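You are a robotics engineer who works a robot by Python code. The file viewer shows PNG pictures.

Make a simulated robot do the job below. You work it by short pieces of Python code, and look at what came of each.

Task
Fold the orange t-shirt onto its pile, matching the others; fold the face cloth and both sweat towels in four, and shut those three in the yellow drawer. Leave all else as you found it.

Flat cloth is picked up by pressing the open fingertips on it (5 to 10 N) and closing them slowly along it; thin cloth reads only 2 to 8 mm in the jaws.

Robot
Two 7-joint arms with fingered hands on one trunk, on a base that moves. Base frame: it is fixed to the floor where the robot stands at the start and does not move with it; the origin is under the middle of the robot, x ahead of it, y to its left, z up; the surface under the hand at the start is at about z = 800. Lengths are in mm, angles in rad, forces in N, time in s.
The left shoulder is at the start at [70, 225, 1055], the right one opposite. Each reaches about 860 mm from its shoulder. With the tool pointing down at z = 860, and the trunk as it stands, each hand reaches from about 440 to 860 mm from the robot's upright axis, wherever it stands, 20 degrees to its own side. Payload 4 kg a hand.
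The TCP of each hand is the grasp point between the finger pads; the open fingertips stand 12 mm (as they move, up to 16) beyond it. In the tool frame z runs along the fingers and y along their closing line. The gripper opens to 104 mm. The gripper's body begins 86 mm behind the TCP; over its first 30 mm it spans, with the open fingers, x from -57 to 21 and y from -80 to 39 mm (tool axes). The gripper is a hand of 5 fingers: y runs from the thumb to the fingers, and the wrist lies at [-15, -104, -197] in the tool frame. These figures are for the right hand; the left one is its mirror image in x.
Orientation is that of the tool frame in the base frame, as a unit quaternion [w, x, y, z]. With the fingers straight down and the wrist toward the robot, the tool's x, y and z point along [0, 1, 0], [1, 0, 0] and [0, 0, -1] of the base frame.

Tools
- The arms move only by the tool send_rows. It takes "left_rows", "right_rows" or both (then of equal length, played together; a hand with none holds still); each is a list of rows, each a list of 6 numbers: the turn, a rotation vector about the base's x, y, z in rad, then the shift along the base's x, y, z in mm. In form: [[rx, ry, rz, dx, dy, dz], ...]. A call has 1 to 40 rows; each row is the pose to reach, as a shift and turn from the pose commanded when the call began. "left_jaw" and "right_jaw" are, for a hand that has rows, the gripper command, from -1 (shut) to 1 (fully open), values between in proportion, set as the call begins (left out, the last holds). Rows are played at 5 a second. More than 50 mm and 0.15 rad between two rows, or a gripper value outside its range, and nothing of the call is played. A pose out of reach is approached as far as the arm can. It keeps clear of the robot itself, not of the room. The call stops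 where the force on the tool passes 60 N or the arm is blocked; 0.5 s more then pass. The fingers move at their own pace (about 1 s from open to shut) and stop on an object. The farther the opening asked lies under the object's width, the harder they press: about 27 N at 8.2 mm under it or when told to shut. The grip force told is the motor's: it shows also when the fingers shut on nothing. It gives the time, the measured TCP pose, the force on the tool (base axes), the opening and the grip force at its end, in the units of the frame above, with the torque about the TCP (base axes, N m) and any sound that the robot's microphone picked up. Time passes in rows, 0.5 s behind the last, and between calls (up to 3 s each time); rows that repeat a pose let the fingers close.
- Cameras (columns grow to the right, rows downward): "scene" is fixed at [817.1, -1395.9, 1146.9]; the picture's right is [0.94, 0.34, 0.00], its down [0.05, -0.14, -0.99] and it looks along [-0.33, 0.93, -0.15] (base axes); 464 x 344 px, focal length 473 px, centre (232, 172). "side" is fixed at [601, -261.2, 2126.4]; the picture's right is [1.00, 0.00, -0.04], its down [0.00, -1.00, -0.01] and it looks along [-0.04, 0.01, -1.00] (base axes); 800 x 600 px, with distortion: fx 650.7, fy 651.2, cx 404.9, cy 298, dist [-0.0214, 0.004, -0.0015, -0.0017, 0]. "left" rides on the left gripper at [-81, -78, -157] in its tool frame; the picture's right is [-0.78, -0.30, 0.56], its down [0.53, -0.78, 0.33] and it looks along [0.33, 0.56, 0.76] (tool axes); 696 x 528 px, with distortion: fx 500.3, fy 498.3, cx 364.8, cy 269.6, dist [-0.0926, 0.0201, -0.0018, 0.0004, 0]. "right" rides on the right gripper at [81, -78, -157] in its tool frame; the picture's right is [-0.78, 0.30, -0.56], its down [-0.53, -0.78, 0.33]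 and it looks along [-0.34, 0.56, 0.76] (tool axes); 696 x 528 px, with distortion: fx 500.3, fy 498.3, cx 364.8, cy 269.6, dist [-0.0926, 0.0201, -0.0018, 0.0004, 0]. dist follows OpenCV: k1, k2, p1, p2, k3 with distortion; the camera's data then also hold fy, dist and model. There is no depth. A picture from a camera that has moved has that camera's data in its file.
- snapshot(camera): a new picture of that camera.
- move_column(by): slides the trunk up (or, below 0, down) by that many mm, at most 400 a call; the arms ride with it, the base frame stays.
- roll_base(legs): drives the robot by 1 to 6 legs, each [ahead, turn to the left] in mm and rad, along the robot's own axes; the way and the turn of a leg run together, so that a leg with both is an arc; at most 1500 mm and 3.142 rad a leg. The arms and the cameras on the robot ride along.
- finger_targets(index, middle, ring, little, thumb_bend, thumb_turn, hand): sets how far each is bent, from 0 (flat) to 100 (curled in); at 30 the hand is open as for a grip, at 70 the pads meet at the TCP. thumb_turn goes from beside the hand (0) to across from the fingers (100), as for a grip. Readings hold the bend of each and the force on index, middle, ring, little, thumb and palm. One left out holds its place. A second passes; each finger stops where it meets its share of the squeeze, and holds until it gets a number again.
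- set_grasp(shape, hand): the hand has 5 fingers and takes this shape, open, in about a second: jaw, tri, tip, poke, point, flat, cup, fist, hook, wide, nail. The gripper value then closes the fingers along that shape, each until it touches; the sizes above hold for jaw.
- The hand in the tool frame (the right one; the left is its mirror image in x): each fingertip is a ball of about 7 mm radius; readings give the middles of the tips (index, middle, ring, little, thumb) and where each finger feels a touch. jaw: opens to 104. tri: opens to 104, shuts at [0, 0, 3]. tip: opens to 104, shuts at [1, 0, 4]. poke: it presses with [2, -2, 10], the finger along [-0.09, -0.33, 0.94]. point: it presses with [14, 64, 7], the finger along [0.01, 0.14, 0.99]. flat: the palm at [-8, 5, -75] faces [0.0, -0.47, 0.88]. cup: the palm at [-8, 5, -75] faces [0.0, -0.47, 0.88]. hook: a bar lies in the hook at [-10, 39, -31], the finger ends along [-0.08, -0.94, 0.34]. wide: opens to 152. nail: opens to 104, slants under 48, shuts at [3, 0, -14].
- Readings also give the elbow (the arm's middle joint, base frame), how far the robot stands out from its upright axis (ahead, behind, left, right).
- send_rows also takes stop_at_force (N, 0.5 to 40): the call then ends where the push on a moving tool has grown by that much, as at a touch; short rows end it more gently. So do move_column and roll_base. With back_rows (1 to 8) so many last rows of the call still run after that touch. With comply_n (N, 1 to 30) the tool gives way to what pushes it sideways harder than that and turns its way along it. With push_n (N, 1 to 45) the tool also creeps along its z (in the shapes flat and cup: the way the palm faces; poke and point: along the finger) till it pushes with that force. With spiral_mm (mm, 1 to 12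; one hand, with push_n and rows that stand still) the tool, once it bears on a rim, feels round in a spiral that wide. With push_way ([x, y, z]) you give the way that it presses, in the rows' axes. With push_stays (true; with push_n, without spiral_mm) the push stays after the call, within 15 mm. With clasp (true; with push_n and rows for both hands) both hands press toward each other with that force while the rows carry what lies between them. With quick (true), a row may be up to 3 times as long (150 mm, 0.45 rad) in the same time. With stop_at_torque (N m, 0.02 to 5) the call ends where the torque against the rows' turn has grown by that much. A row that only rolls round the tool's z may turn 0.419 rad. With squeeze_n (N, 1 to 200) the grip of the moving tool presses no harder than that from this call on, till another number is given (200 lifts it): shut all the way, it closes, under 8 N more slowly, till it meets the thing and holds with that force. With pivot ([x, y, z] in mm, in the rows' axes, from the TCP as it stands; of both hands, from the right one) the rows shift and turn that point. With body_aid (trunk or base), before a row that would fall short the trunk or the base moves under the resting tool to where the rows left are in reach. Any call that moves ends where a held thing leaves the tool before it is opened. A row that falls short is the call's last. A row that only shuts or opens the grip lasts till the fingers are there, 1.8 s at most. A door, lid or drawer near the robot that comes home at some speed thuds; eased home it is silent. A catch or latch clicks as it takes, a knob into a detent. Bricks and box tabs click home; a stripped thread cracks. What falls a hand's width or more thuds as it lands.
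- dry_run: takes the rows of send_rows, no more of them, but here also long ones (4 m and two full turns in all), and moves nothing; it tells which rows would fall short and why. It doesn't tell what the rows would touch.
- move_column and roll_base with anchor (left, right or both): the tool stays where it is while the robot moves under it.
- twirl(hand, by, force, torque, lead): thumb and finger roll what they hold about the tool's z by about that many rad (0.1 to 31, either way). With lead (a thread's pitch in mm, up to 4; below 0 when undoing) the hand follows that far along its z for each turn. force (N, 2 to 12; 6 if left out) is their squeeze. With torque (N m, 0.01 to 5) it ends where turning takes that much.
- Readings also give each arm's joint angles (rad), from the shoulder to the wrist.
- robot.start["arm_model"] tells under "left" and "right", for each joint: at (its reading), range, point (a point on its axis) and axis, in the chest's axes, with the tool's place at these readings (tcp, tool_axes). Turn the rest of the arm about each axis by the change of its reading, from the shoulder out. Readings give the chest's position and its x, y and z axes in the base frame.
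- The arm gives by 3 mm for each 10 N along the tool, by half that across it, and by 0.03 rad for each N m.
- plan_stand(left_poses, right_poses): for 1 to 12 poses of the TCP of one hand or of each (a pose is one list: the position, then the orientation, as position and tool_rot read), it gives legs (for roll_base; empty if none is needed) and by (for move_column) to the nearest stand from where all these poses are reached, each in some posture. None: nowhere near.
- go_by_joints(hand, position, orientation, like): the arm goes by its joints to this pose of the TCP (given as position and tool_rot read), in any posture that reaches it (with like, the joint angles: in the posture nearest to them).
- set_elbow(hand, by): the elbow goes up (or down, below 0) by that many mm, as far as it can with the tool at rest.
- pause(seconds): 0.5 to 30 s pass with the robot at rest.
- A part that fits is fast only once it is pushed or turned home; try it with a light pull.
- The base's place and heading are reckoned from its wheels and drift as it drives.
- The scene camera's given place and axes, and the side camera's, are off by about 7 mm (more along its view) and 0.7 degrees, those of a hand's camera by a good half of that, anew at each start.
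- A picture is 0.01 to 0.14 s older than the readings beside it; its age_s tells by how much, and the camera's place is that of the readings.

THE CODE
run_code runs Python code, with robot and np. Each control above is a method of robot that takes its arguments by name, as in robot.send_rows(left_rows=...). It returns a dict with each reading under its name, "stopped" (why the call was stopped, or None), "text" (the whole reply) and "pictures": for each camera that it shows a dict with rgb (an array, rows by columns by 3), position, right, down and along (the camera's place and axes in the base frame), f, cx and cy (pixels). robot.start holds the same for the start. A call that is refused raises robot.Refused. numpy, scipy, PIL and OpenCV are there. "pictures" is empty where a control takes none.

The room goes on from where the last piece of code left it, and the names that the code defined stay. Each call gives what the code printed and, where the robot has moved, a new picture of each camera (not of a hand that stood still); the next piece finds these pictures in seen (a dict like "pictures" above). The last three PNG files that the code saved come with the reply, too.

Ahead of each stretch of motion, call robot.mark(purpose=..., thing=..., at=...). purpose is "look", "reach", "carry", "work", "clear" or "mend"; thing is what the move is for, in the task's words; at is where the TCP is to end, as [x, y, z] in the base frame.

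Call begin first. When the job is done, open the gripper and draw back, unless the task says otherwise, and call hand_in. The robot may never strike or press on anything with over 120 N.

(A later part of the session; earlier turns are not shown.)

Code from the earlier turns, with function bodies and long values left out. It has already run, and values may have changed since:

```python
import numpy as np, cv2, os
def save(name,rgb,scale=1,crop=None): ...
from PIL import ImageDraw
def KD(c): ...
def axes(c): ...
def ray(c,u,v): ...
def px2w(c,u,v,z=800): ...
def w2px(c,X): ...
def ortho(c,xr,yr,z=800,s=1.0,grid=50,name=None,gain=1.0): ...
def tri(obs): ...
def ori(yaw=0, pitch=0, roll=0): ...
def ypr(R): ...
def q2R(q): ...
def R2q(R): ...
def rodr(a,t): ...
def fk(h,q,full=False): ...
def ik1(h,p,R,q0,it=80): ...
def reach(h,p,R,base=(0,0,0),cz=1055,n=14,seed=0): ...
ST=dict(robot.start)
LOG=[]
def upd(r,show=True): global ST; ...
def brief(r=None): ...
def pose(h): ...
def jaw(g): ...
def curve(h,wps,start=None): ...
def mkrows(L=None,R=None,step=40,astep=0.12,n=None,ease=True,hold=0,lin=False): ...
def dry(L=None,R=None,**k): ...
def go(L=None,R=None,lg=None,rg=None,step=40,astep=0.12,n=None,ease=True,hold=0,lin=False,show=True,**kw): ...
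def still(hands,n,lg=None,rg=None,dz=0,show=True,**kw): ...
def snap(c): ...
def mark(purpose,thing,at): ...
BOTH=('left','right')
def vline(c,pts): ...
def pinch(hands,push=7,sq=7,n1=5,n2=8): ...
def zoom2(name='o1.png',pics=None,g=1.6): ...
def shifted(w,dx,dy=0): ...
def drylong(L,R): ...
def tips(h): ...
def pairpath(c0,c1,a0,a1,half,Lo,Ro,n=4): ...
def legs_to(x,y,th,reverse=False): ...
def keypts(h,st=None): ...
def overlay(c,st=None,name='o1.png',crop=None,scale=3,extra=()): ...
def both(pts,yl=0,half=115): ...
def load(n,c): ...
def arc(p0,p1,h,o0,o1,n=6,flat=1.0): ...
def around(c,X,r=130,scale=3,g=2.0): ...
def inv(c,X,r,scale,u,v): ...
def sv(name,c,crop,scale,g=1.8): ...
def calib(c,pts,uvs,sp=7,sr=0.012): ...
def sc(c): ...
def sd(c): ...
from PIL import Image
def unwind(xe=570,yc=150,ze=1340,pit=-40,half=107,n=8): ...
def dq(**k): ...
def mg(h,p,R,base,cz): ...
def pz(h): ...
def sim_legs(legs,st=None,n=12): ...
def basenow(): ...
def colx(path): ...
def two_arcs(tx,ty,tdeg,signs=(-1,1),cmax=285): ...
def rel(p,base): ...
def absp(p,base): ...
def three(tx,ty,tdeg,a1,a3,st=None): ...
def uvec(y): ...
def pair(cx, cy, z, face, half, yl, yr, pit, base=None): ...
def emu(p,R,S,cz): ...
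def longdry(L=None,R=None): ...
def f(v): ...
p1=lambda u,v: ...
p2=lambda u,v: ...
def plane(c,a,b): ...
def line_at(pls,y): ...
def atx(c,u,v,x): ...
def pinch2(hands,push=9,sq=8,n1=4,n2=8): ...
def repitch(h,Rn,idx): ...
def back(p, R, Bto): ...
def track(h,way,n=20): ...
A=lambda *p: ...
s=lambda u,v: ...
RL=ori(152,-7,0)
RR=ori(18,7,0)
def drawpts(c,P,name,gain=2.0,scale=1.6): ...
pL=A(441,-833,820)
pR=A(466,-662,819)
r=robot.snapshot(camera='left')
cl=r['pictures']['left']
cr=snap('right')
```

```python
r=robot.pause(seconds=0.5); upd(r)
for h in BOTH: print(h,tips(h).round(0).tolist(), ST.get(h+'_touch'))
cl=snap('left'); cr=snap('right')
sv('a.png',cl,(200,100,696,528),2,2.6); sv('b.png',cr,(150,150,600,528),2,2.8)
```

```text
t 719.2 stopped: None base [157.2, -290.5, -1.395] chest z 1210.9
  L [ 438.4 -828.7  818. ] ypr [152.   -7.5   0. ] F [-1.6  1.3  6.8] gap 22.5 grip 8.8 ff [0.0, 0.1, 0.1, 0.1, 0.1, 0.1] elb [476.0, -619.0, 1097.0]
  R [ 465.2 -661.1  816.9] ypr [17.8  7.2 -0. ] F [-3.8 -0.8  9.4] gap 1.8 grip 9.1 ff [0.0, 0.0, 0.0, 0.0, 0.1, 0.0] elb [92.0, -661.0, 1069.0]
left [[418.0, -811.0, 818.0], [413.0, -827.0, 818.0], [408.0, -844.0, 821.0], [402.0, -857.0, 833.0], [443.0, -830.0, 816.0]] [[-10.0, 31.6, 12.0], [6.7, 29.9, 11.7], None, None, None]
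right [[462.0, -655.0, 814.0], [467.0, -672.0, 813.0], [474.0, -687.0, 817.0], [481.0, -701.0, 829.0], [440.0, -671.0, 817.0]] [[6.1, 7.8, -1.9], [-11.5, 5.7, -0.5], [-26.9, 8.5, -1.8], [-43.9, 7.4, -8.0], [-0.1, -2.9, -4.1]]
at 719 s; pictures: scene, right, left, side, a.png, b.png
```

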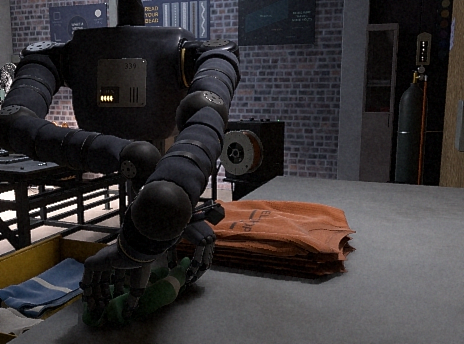

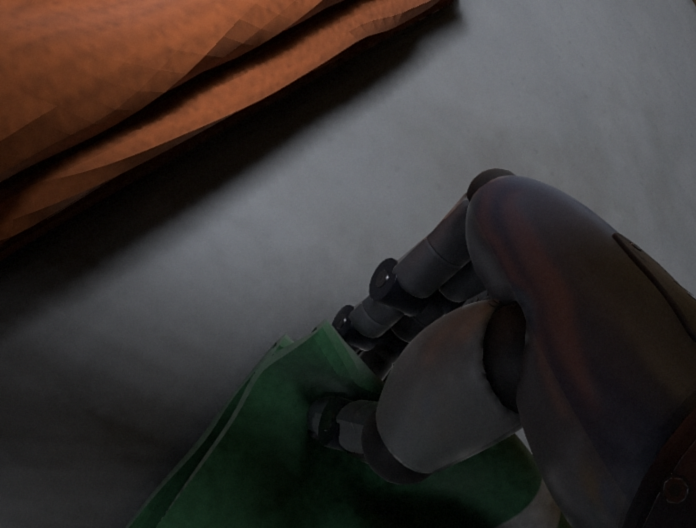

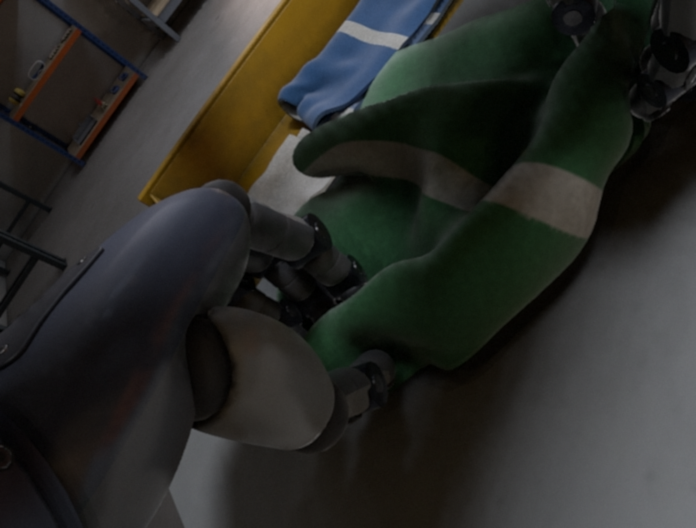

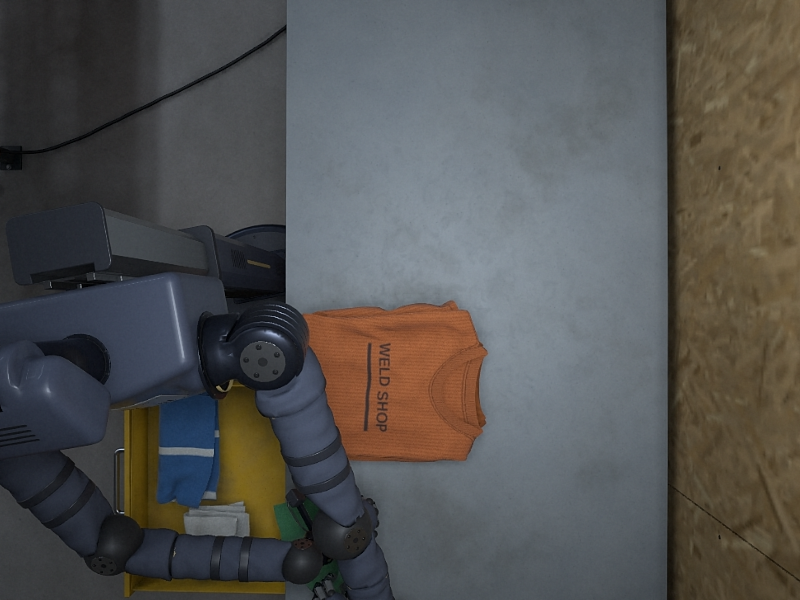

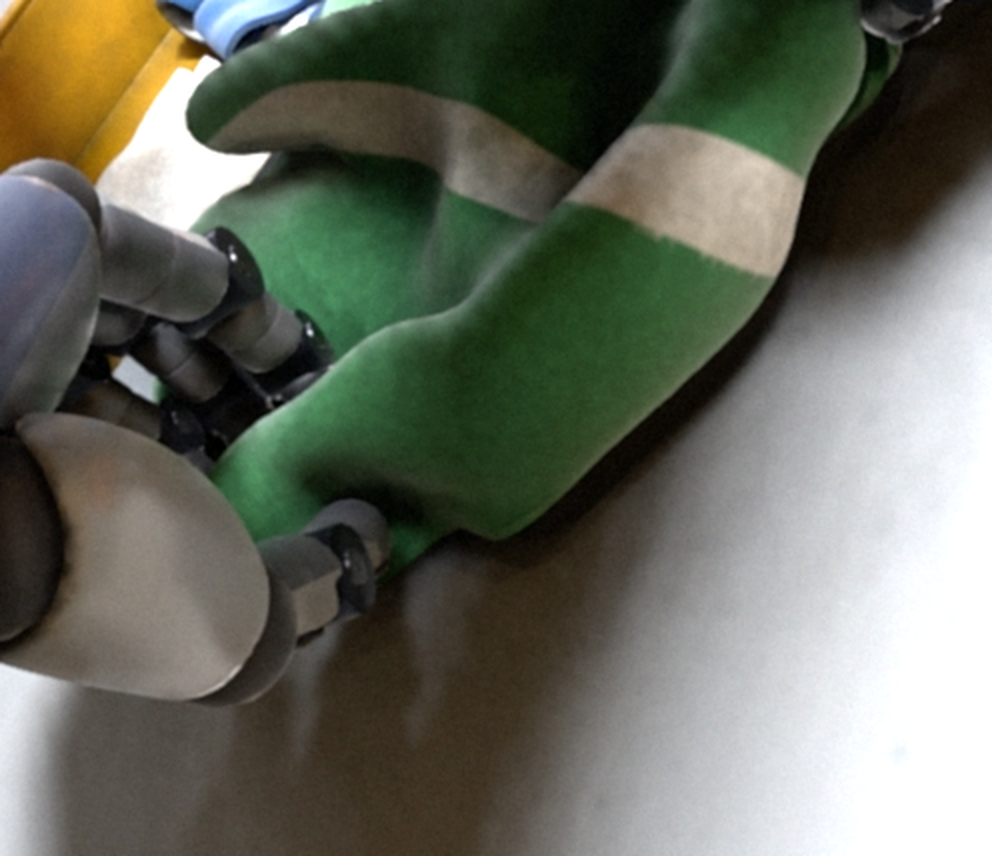

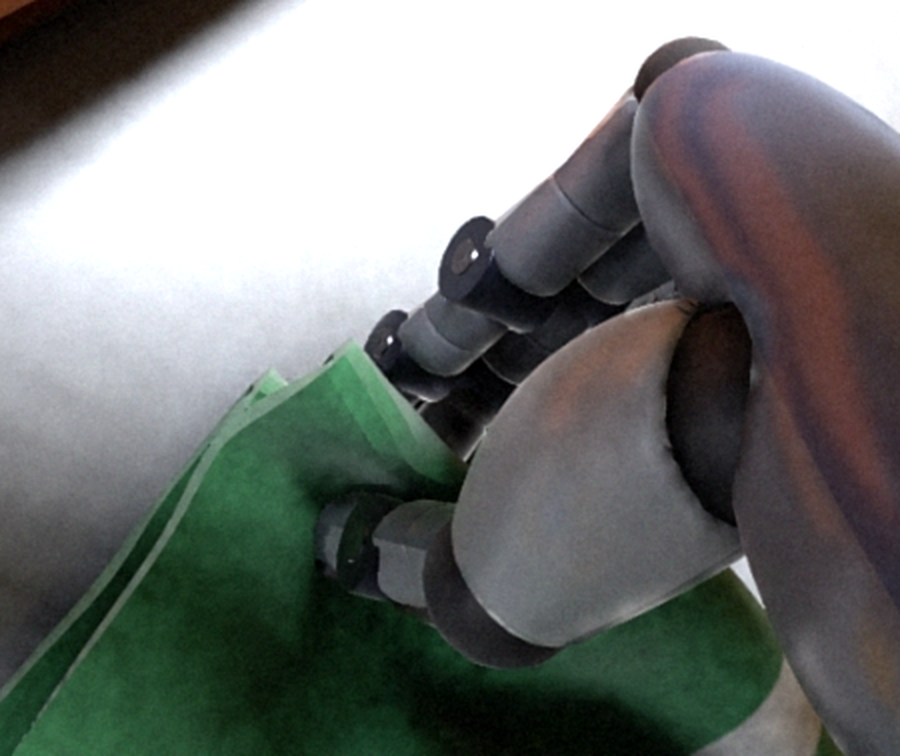

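```python
pl,Rl=pose('left'); pr,Rr=pose('right')
mark('carry','green sweat towel',(440,-655,870))
L=[(pl+A(0,0,4),Rl),(pl+A(-8,0,20),ori(156,-5,0)),(A(418,-830,872),ori(165,-2,0))]
R=[(pr+A(0,0,4),Rr),(pr+A(-8,1,20),ori(15,5,0)),(A(440,-655,872),ori(10,2,0))]
print(dq(L=L,R=R,step=8))
go(L=L,R=R,lg=0,rg=0,squeeze_n=14,step=8)
for h in BOTH: print(h,tips(h).round(0).tolist(), ST.get(h+'_touch'))
```

```text
(True, 'every row is in reach')
t 721.8 stopped: None base [157.2, -290.5, -1.395] chest z 1210.8
  L [ 420.5 -832.4  865.7] ypr [164.9  -1.8  -0.2] F [ 1.3  0.7 -3.1] gap 18.2 grip 13.8 ff [0.0, 0.0, 0.0, 0.0, 0.0, 0.0] elb [554.0, -567.0, 1067.0]
  R [ 441.2 -656.6  866.5] ypr [10.4  1.8  0. ] F [ 0.4 -2.1 -0.9] gap 0.0 grip 14.0 ff [0.0, 0.1, 0.0, 0.1, 0.0, 0.0] elb [37.0, -688.0, 1075.0]
  >> left joints allow a turn about the tool's z of: [1.396, -1.92] | right joints allow a turn about the tool's z of: [1.396, -0.873]
left [[403.0, -821.0, 864.0], [397.0, -838.0, 862.0], [397.0, -854.0, 865.0], [392.0, -868.0, 878.0], [423.0, -833.0, 865.0]] [[-10.0, 31.6, 12.0], [6.7, 29.9, 11.7], None, None, None]
right [[437.0, -649.0, 865.0], [443.0, -667.0, 862.0], [447.0, -684.0, 867.0], [451.0, -698.0, 879.0], [420.0, -663.0, 865.0]] [[6.1, 7.8, -1.9], [-11.5, 5.7, -0.5], [-26.9, 8.5, -1.8], [-43.9, 7.4, -8.0], [-0.1, -2.9, -4.1]]
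at 722 s; pictures: scene, right, left, side
```

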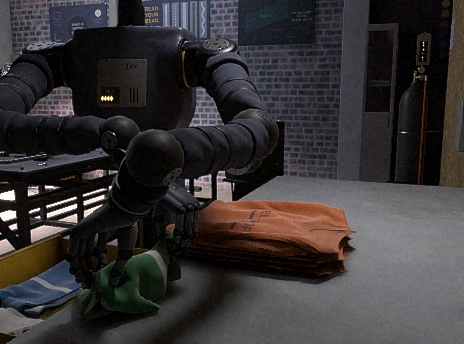

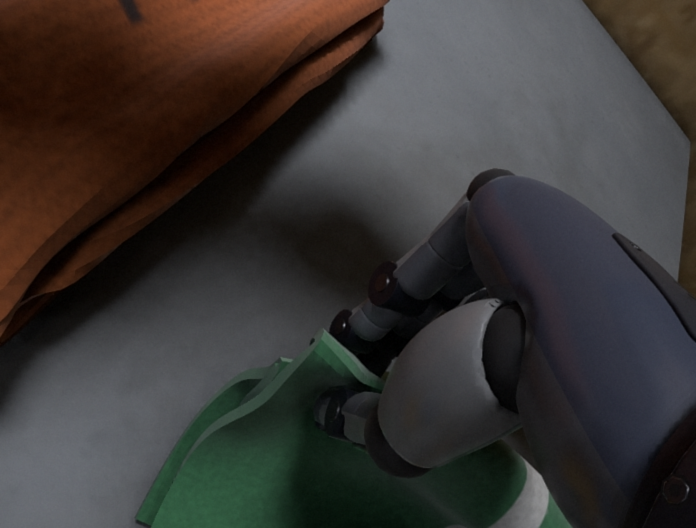

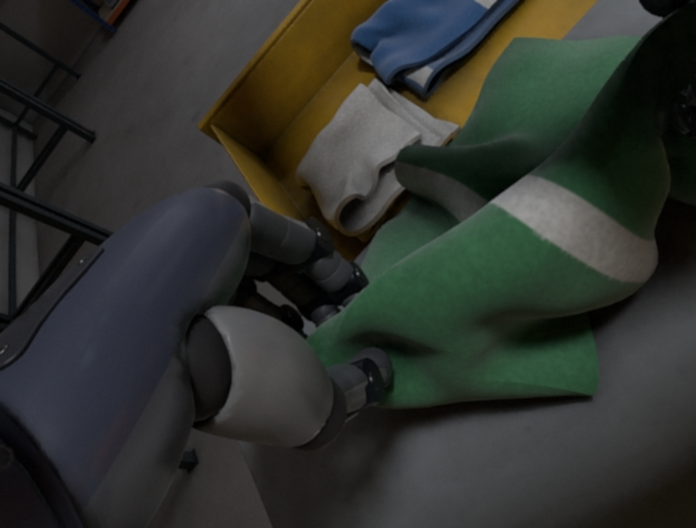

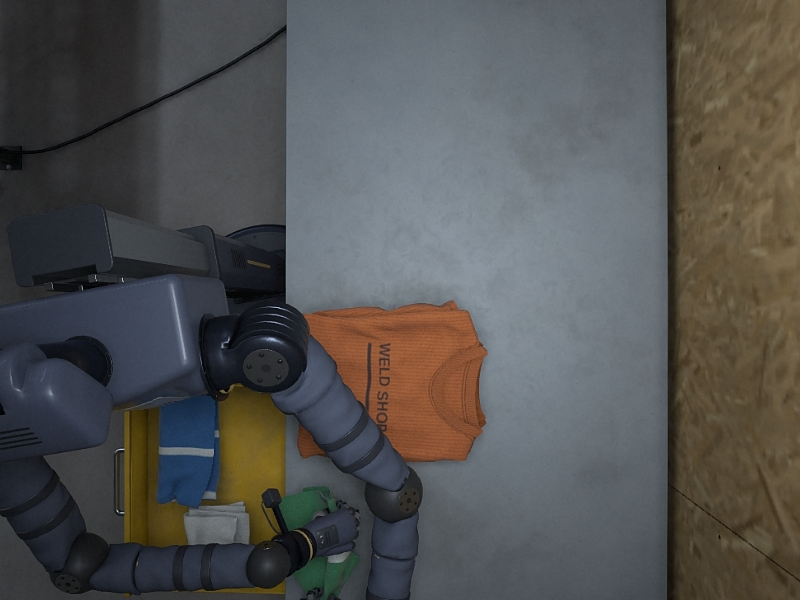

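```python
cl=snap('left'); cr=snap('right'); cs=snap('scene')
sv('a.png',cl,(250,0,696,528),2,2.4); sv('b.png',cr,(100,250,600,528),2.4,2.6); sv('c.png',cs,(40,190,240,344),6,2.4)
```

```text
at 722 s; pictures: a.png, b.png, c.png
```

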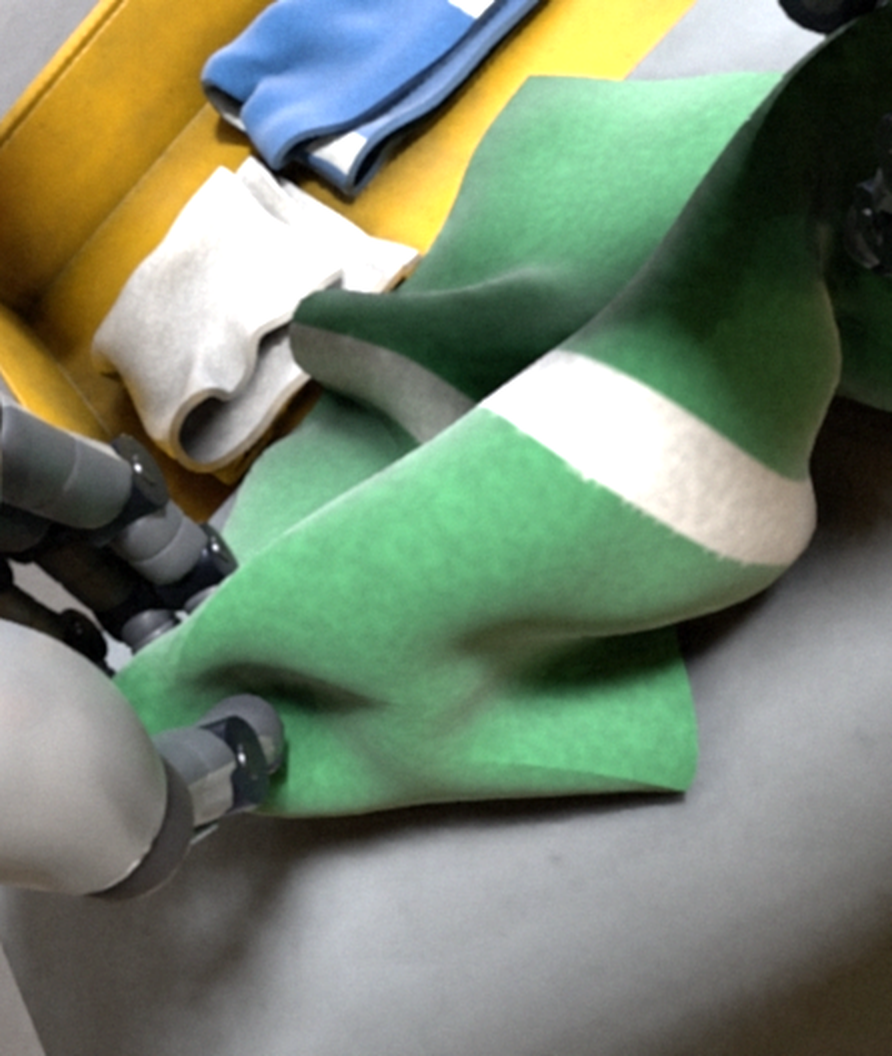

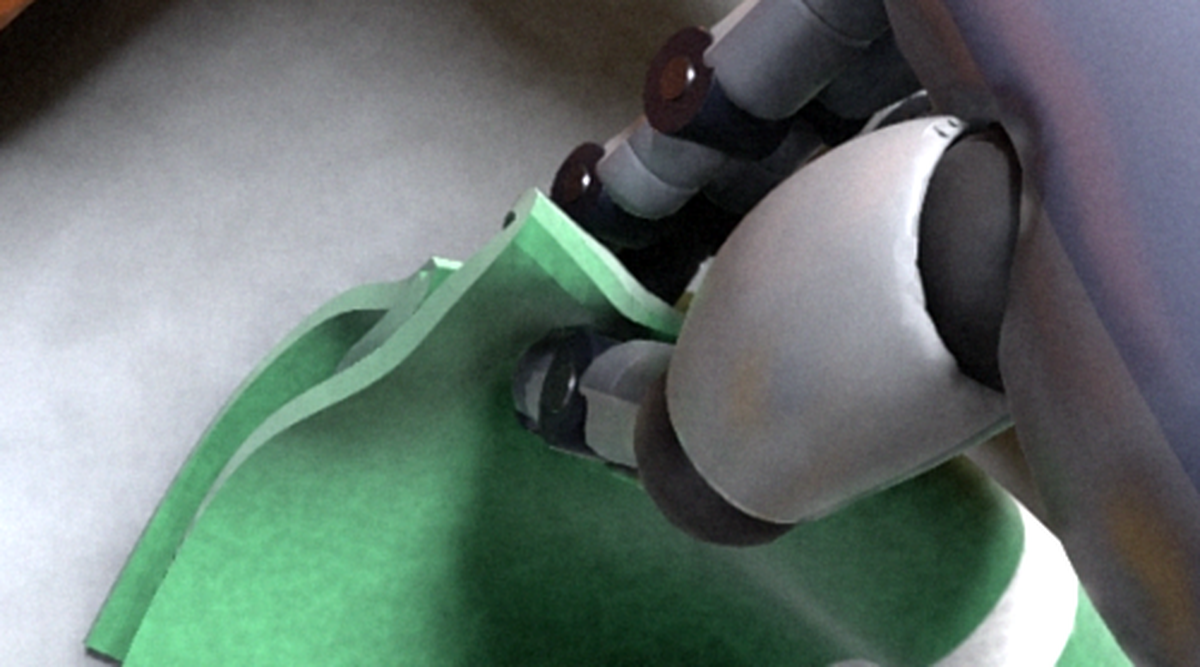

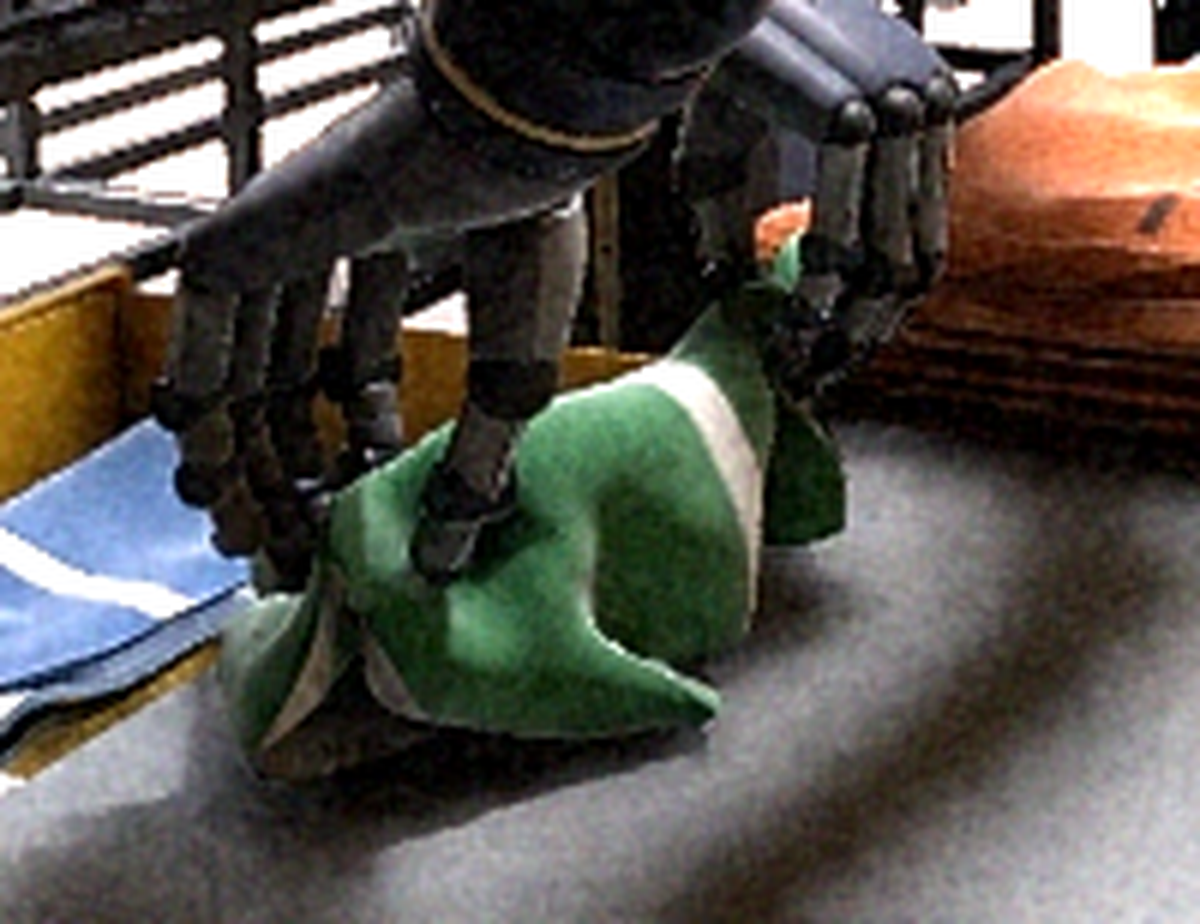

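```python
for X in [(455,-630,825),(450,-632,815),(430,-630,865),(430,-630,850),(425,-630,835)]:
    print(X,w2px(cr,A(*X)).round(0))
print(cr['position'])
for z in (815,830,845,860,875):
    print(z,px2w(cr,281,358,z).round(0),px2w(cr,323,329,z).round(0),px2w(cr,137,519,z).round(0))
```

```text
(455, -630, 825) [[284. 314.]]
(450, -632, 815) [[273. 329.]]
(430, -630, 865) [[293. 338.]]
(430, -630, 850) [[276. 345.]]
(425, -630, 835) [[255. 361.]]
[ 353.5 -590.1 1026.8]
815 [ 442. -643.  815.] [ 468. -652.  815.] [ 356. -633.  815.]
830 [ 436. -639.  830.] [ 460. -648.  830.] [ 356. -630.  830.]
845 [ 429. -636.  845.] [ 451. -643.  845.] [ 356. -627.  845.]
860 [ 423. -632.  860.] [ 443. -639.  860.] [ 355. -624.  860.]
875 [ 417. -628.  875.] [ 435. -635.  875.] [ 355. -621.  875.]
at 722 s; pictures: none, as the robot has not moved
```

```python
L=[(A(400,-832,915),ori(172,0,0)),(A(372,-828,968),ori(178,0,0))]
R=[(A(412,-650,915),ori(5,0,0)),(A(378,-643,968),ori(2,0,0))]
print(dq(L=L,R=R,step=15))
mark('carry','green sweat towel',(378,-643,968))
go(L=L,R=R,step=15)
cl=snap('left'); cr=snap('right'); cs=snap('scene')
sv('a.png',cl,(250,0,696,528),2,2.4); sv('b.png',cr,(100,250,600,528),2.4,2.6); sv('c.png',cs,(20,160,220,344),6,2.4)
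```

```text
(True, 'every row is in reach')
t 724.5 stopped: None base [157.2, -290.5, -1.395] chest z 1211.2
  L [ 372.1 -827.5  967.9] ypr [177.9   0.2  -0.1] F [ 0.5  3.6 -1. ] gap 18.0 grip 13.9 ff [0.1, 0.1, 0.1, 0.0, 0.0, 0.1] elb [575.0, -563.0, 1087.0]
  R [ 378.2 -642.8  967.8] ypr [ 1.9 -0.2  0.1] F [-0.9 -2.4 -2.3] gap 0.0 grip 14.0 ff [0.0, 0.0, 0.0, 0.0, 0.0, 0.1] elb [-28.0, -717.0, 1115.0]
  >> left joints allow a turn about the tool's z of: [1.92, -3.84] | right joints allow a turn about the tool's z of: [2.094, -1.92]
at 725 s; pictures: scene, right, left, side, a.png, b.png, c.png
```

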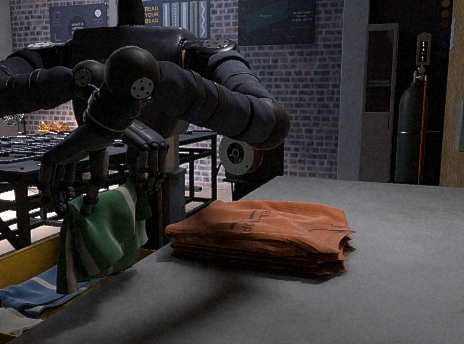

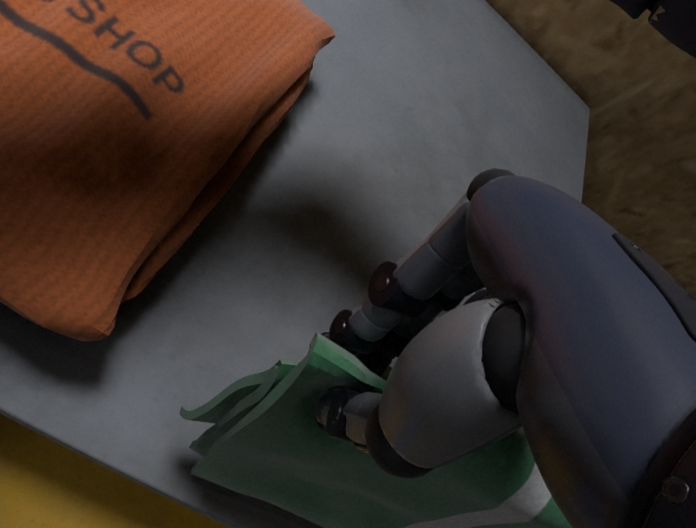

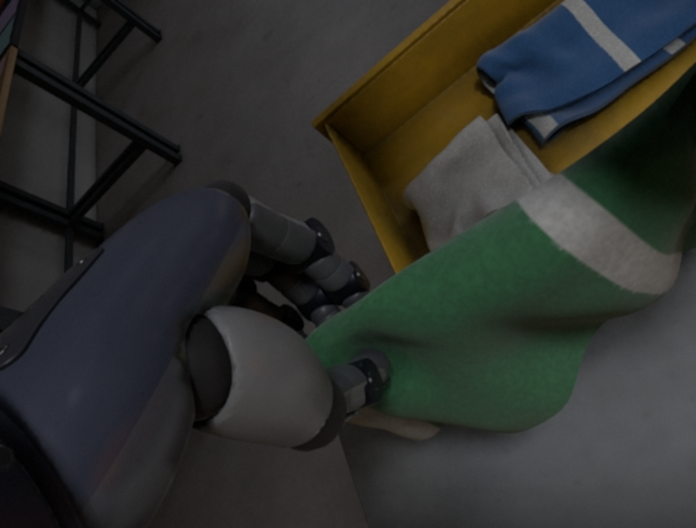

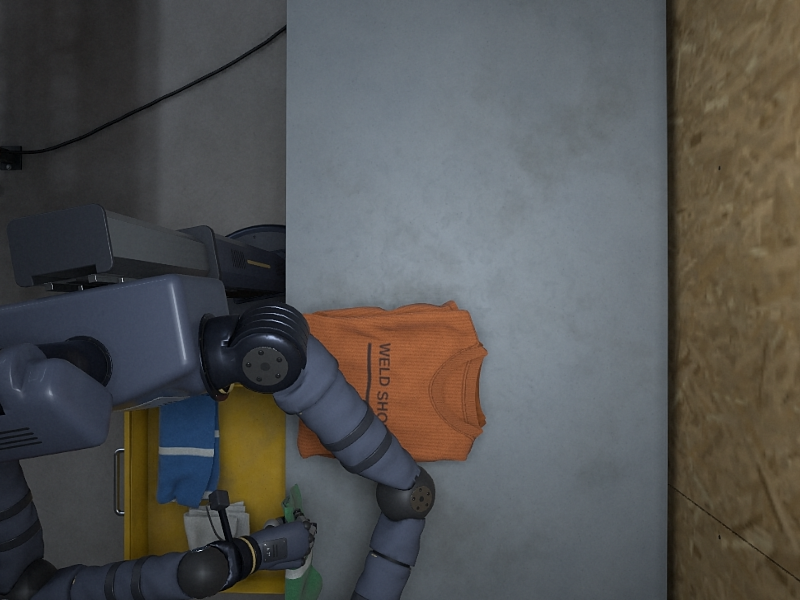

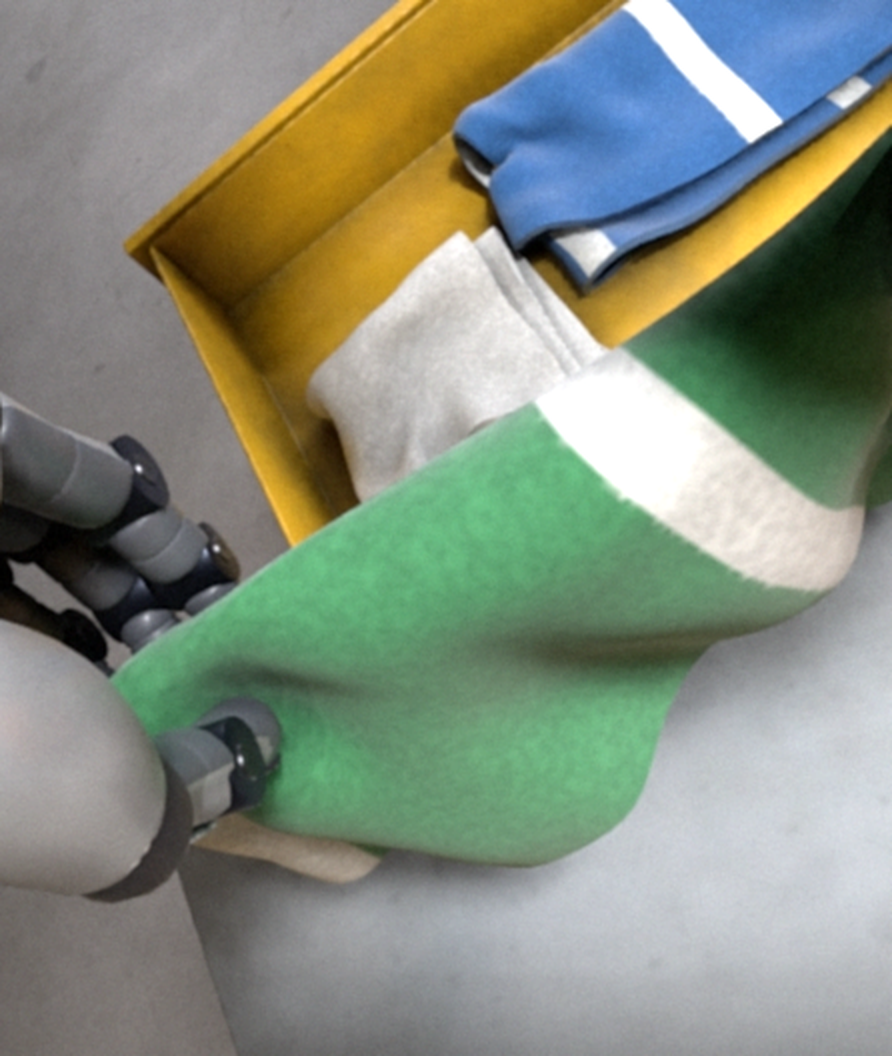

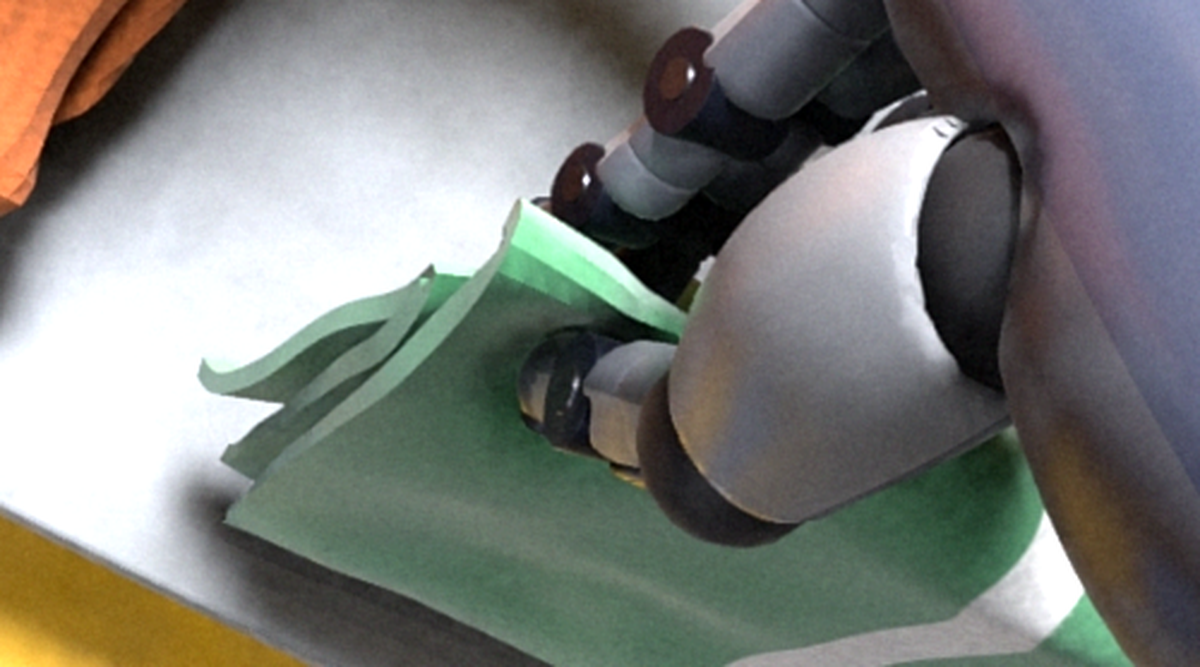

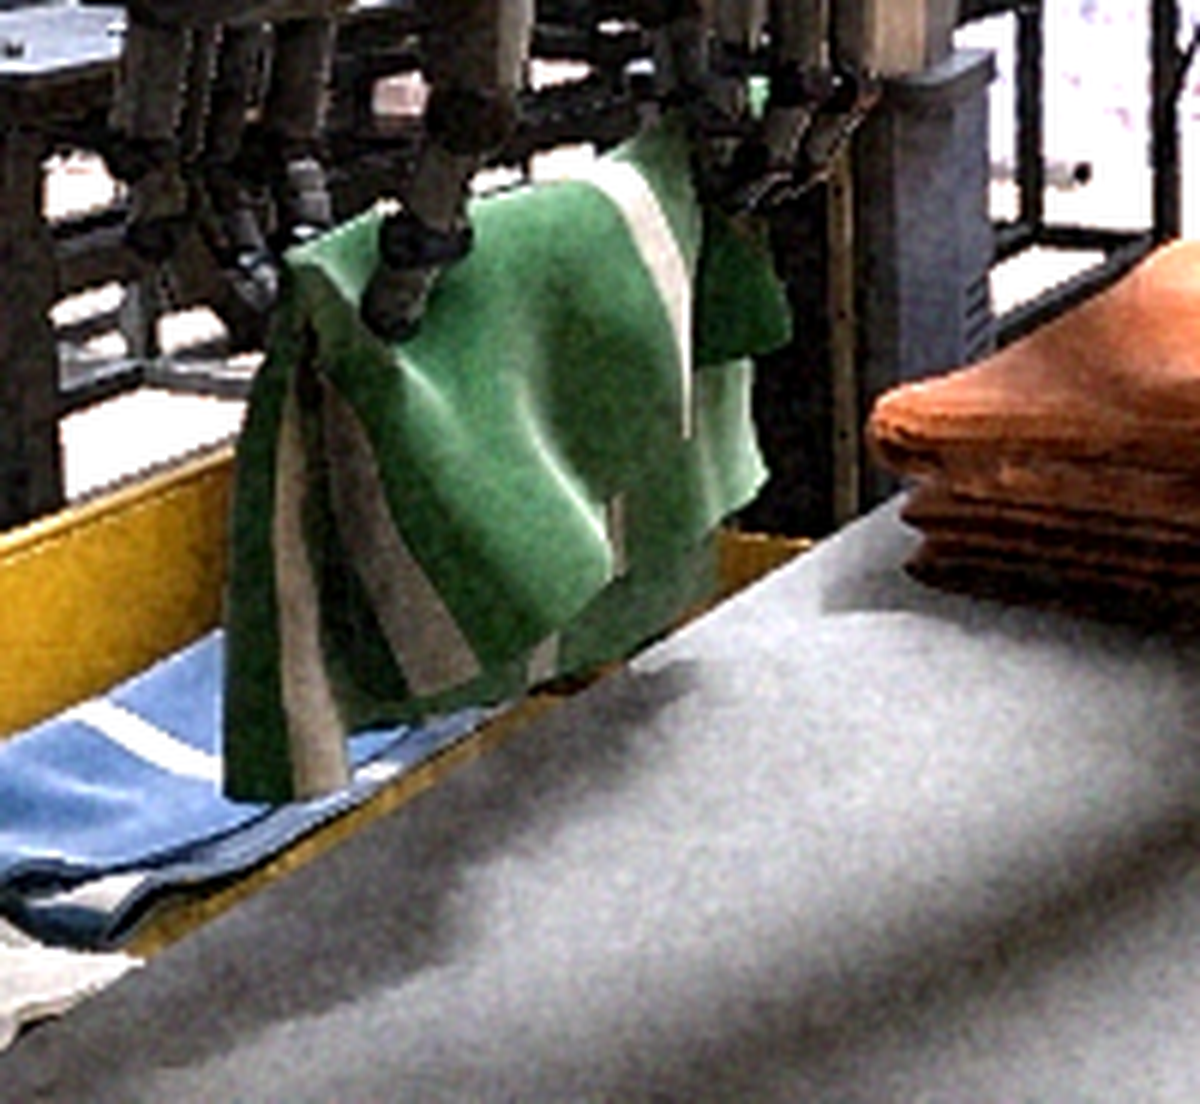

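```python
S=lambda u,v:(20+u/6-0.5,160+v/6-0.5)
Rr_=lambda u,v:(100+u/2.4-0.5,250+v/2.4-0.5)
for nm,(u,v) in dict(A=(790,335),B=(765,480),B2=(750,362),C=(665,635),C2=(718,580),farlong1=(225,797),farlong2=(350,790),farshort=(410,695),farshort2=(480,680),short3=(612,575),apexfar=(290,258)).items():
    print(nm,[atx(cs,*S(u,v),x).round(0).tolist() for x in (350,375,400,425)])
for nm,(u,v) in dict(r1=(205,360),r2=(222,460),r3=(226,520),loop=(430,268),apex=(520,200)).items():
    print(nm,[px2w(cr,*Rr_(u,v),z).round(0).tolist() for z in (800,830,860,890,920,950,980)])
```

```text
A [[350.0, -576.0, 915.0], [375.0, -620.0, 927.0], [400.0, -664.0, 940.0], [425.0, -708.0, 952.0]]
B [[350.0, -595.0, 870.0], [375.0, -638.0, 885.0], [400.0, -681.0, 899.0], [425.0, -724.0, 914.0]]
B2 [[350.0, -603.0, 912.0], [375.0, -645.0, 925.0], [400.0, -688.0, 937.0], [425.0, -730.0, 950.0]]
C [[350.0, -659.0, 838.0], [375.0, -699.0, 854.0], [400.0, -738.0, 871.0], [425.0, -778.0, 887.0]]
C2 [[350.0, -627.0, 845.0], [375.0, -668.0, 861.0], [400.0, -709.0, 878.0], [425.0, -750.0, 894.0]]
farlong1 [[350.0, -859.0, 865.0], [375.0, -888.0, 880.0], [400.0, -917.0, 895.0], [425.0, -945.0, 910.0]]
farlong2 [[350.0, -812.0, 848.0], [375.0, -844.0, 864.0], [400.0, -875.0, 880.0], [425.0, -906.0, 896.0]]
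farshort [[350.0, -786.0, 864.0], [375.0, -819.0, 879.0], [400.0, -851.0, 894.0], [425.0, -884.0, 910.0]]
farshort2 [[350.0, -755.0, 857.0], [375.0, -789.0, 873.0], [400.0, -823.0, 888.0], [425.0, -858.0, 904.0]]
short3 [[350.0, -687.0, 866.0], [375.0, -725.0, 881.0], [400.0, -763.0, 896.0], [425.0, -801.0, 911.0]]
apexfar [[350.0, -825.0, 993.0], [375.0, -855.0, 1001.0], [400.0, -886.0, 1009.0], [425.0, -916.0, 1018.0]]
r1 [[373.0, -621.0, 800.0], [366.0, -616.0, 830.0], [359.0, -611.0, 860.0], [352.0, -606.0, 890.0], [344.0, -601.0, 920.0], [337.0, -596.0, 950.0], [330.0, -590.0, 980.0]]
r2 [[353.0, -638.0, 800.0], [347.0, -631.0, 830.0], [342.0, -624.0, 860.0], [337.0, -618.0, 890.0], [332.0, -611.0, 920.0], [326.0, -605.0, 950.0], [321.0, -598.0, 980.0]]
r3 [[340.0, -646.0, 800.0], [336.0, -639.0, 830.0], [332.0, -631.0, 860.0], [328.0, -624.0, 890.0], [324.0, -616.0, 920.0], [320.0, -609.0, 950.0], [316.0, -602.0, 980.0]]
loop [[428.0, -666.0, 800.0], [416.0, -656.0, 830.0], [404.0, -647.0, 860.0], [391.0, -638.0, 890.0], [379.0, -629.0, 920.0], [367.0, -620.0, 950.0], [355.0, -610.0, 980.0]]
apex [[463.0, -683.0, 800.0], [448.0, -672.0, 830.0], [432.0, -661.0, 860.0], [417.0, -650.0, 890.0], [402.0, -640.0, 920.0], [386.0, -629.0, 950.0], [371.0, -618.0, 980.0]]
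at 725 s; pictures: none, as the robot has not moved
```

```python
c2=sc(cs)
overlay(c2,name='a.png',crop=(20,160,220,344),scale=6)
for nm,(u,v) in dict(A=(790,335),B=(765,480),B2=(750,362),C=(665,635),C2=(718,580),farlong1=(225,797),farlong2=(350,790),farshort=(410,695),farshort2=(480,680),short3=(612,575),apexfar=(290,258)).items():
    print(nm,[atx(c2,*S(u,v),x).round(0).tolist() for x in (335,350,375,400)])
cd=snap('side'); ortho(sd(cd),(280,480),(-860,-560),z=880,s=3,name='b.png',gain=1.5,grid=25)
for a,b in [((205,360),(765,480)),((222,460),(718,580)),((226,520),(665,635))]:
    print(tri([(cr,*Rr_(*a)),(c2,*S(*b))]))
```

```text
A [[335.0, -567.0, 892.0], [350.0, -592.0, 899.0], [375.0, -635.0, 912.0], [400.0, -677.0, 925.0]]
B [[335.0, -586.0, 846.0], [350.0, -611.0, 855.0], [375.0, -653.0, 870.0], [400.0, -694.0, 885.0]]
B2 [[335.0, -593.0, 889.0], [350.0, -618.0, 897.0], [375.0, -659.0, 910.0], [400.0, -701.0, 923.0]]
C [[335.0, -651.0, 813.0], [350.0, -674.0, 823.0], [375.0, -712.0, 840.0], [400.0, -751.0, 857.0]]
C2 [[335.0, -618.0, 821.0], [350.0, -642.0, 831.0], [375.0, -682.0, 847.0], [400.0, -722.0, 863.0]]
farlong1 [[335.0, -854.0, 842.0], [350.0, -870.0, 851.0], [375.0, -898.0, 866.0], [400.0, -926.0, 882.0]]
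farlong2 [[335.0, -806.0, 824.0], [350.0, -824.0, 834.0], [375.0, -855.0, 850.0], [400.0, -885.0, 866.0]]
farshort [[335.0, -779.0, 841.0], [350.0, -798.0, 850.0], [375.0, -830.0, 866.0], [400.0, -861.0, 881.0]]
farshort2 [[335.0, -747.0, 834.0], [350.0, -767.0, 843.0], [375.0, -801.0, 859.0], [400.0, -834.0, 875.0]]
short3 [[335.0, -679.0, 843.0], [350.0, -701.0, 852.0], [375.0, -738.0, 867.0], [400.0, -775.0, 882.0]]
apexfar [[335.0, -817.0, 974.0], [350.0, -835.0, 979.0], [375.0, -865.0, 988.0], [400.0, -894.0, 996.0]]
(array([ 356. , -613.5,  856.8]), [array([0.2, 7.8]), array([ 2. , -0.3])])
(array([ 346.3, -632.7,  827.1]), [array([0.2, 3.4]), array([ 1. , -0.1])])
(array([ 335.5, -645.1,  811.4]), [array([0.4, 6.3]), array([ 1.9, -0.1])])
at 725 s; pictures: a.png, b.png
```

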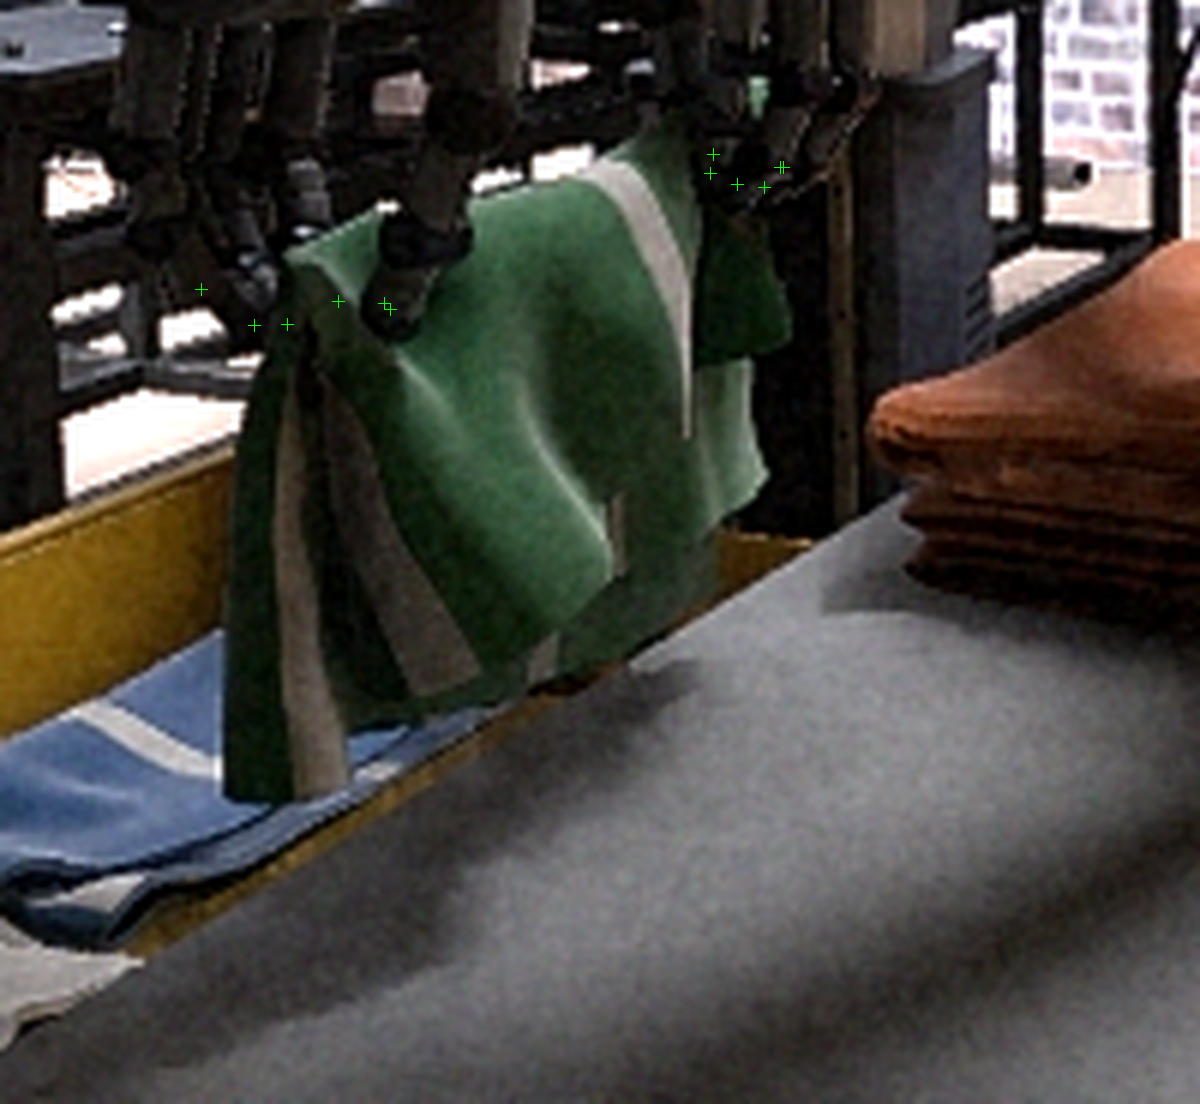

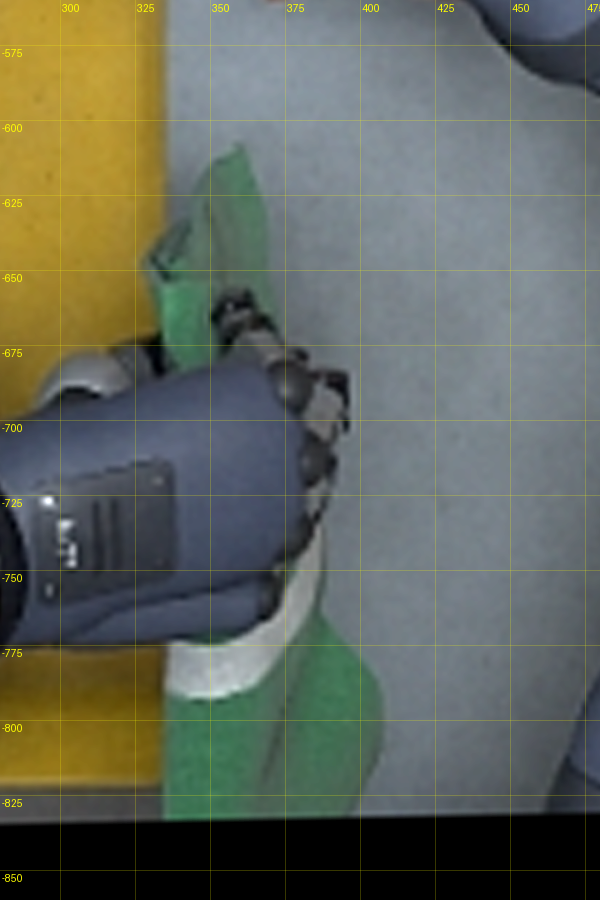

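```python
yR,yL=-478,-663
Rc=[(A(325,-618,962),ori(0,-6,0)),(A(300,-550,930),ori(0,-15,0)),(A(303,yR,885),ori(0,-22,0)),(A(305,yR,852),ori(0,-22,0))]
Lc=[(A(320,-803,958),ori(180,6,0)),(A(296,-735,920),ori(180,14,0)),(A(296,yL,868),ori(180,20,0)),(A(297,yL,830),ori(180,20,0))]
Rd=[(A(275,yR,830),ori(0,-22,0)),(A(265,yR,800),ori(0,-22,0)),(A(250,yR,765),ori(0,-22,0)),(A(225,yR,738),ori(0,-18,0)),(A(205,yR,720),ori(0,-10,0))]
Ld=[(A(290,yL,806),ori(180,20,0)),(A(268,yL,788),ori(180,20,0)),(A(245,yL,763),ori(180,20,0)),(A(220,yL,738),ori(180,16,0)),(A(203,yL,720),ori(180,8,0))]
print(longdry(L=Lc+Ld,R=Rc+Rd))
print(dq(L=Lc,R=Rc,step=22))
for h,w in (('left',Lc+Ld),('right',Rc+Rd)):
    for o in track(h,w,8): print(h,o)
```

```text
every row is in reach
(True, 'every row is in reach')
left ([1.08, 0.46, -0.94, 1.49, 1.5, -1.55, -0.88], [564.0, -567.0, 1078.0])
left ([0.99, 0.5, -1.05, 1.77, 1.35, -1.54, -0.64], [572.0, -548.0, 1057.0])
left ([0.88, 0.57, -1.16, 2.0, 1.18, -1.52, -0.49], [586.0, -516.0, 1033.0])
left ([0.82, 0.57, -1.2, 1.94, 1.12, -1.45, -0.54], [584.0, -506.0, 1020.0])
left ([0.79, 0.55, -1.23, 1.9, 1.07, -1.41, -0.55], [577.0, -503.0, 1011.0])
left ([0.77, 0.49, -1.26, 1.85, 1.02, -1.39, -0.54], [559.0, -509.0, 1000.0])
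left ([0.74, 0.42, -1.29, 1.77, 0.97, -1.35, -0.53], [538.0, -512.0, 987.0])
left ([0.7, 0.38, -1.3, 1.69, 0.96, -1.25, -0.57], [524.0, -506.0, 974.0])
left ([0.64, 0.39, -1.27, 1.64, 1.03, -1.1, -0.69], [525.0, -491.0, 963.0])
right ([1.18, 0.34, -1.42, 2.11, 1.02, -1.06, 0.35], [-96.0, -707.0, 1092.0])
right ([0.94, 0.46, -1.49, 2.34, 0.64, -0.97, 0.48], [-139.0, -667.0, 1033.0])
right ([0.64, 0.46, -1.61, 2.37, 0.19, -0.89, 0.51], [-152.0, -601.0, 966.0])
right ([0.59, 0.48, -1.63, 2.29, 0.14, -0.79, 0.5], [-159.0, -589.0, 959.0])
right ([0.55, 0.59, -1.66, 2.29, 0.09, -0.68, 0.49], [-195.0, -575.0, 967.0])
right ([0.5, 0.62, -1.67, 2.22, 0.04, -0.58, 0.48], [-208.0, -563.0, 966.0])
right ([0.45, 0.66, -1.67, 2.13, -0.02, -0.46, 0.48], [-221.0, -548.0, 965.0])
right ([0.45, 0.7, -1.7, 2.1, -0.01, -0.46, 0.47], [-231.0, -546.0, 971.0])
right ([0.5, 0.69, -1.75, 2.11, 0.07, -0.59, 0.44], [-225.0, -559.0, 975.0])
at 725 s; pictures: scene, side
```

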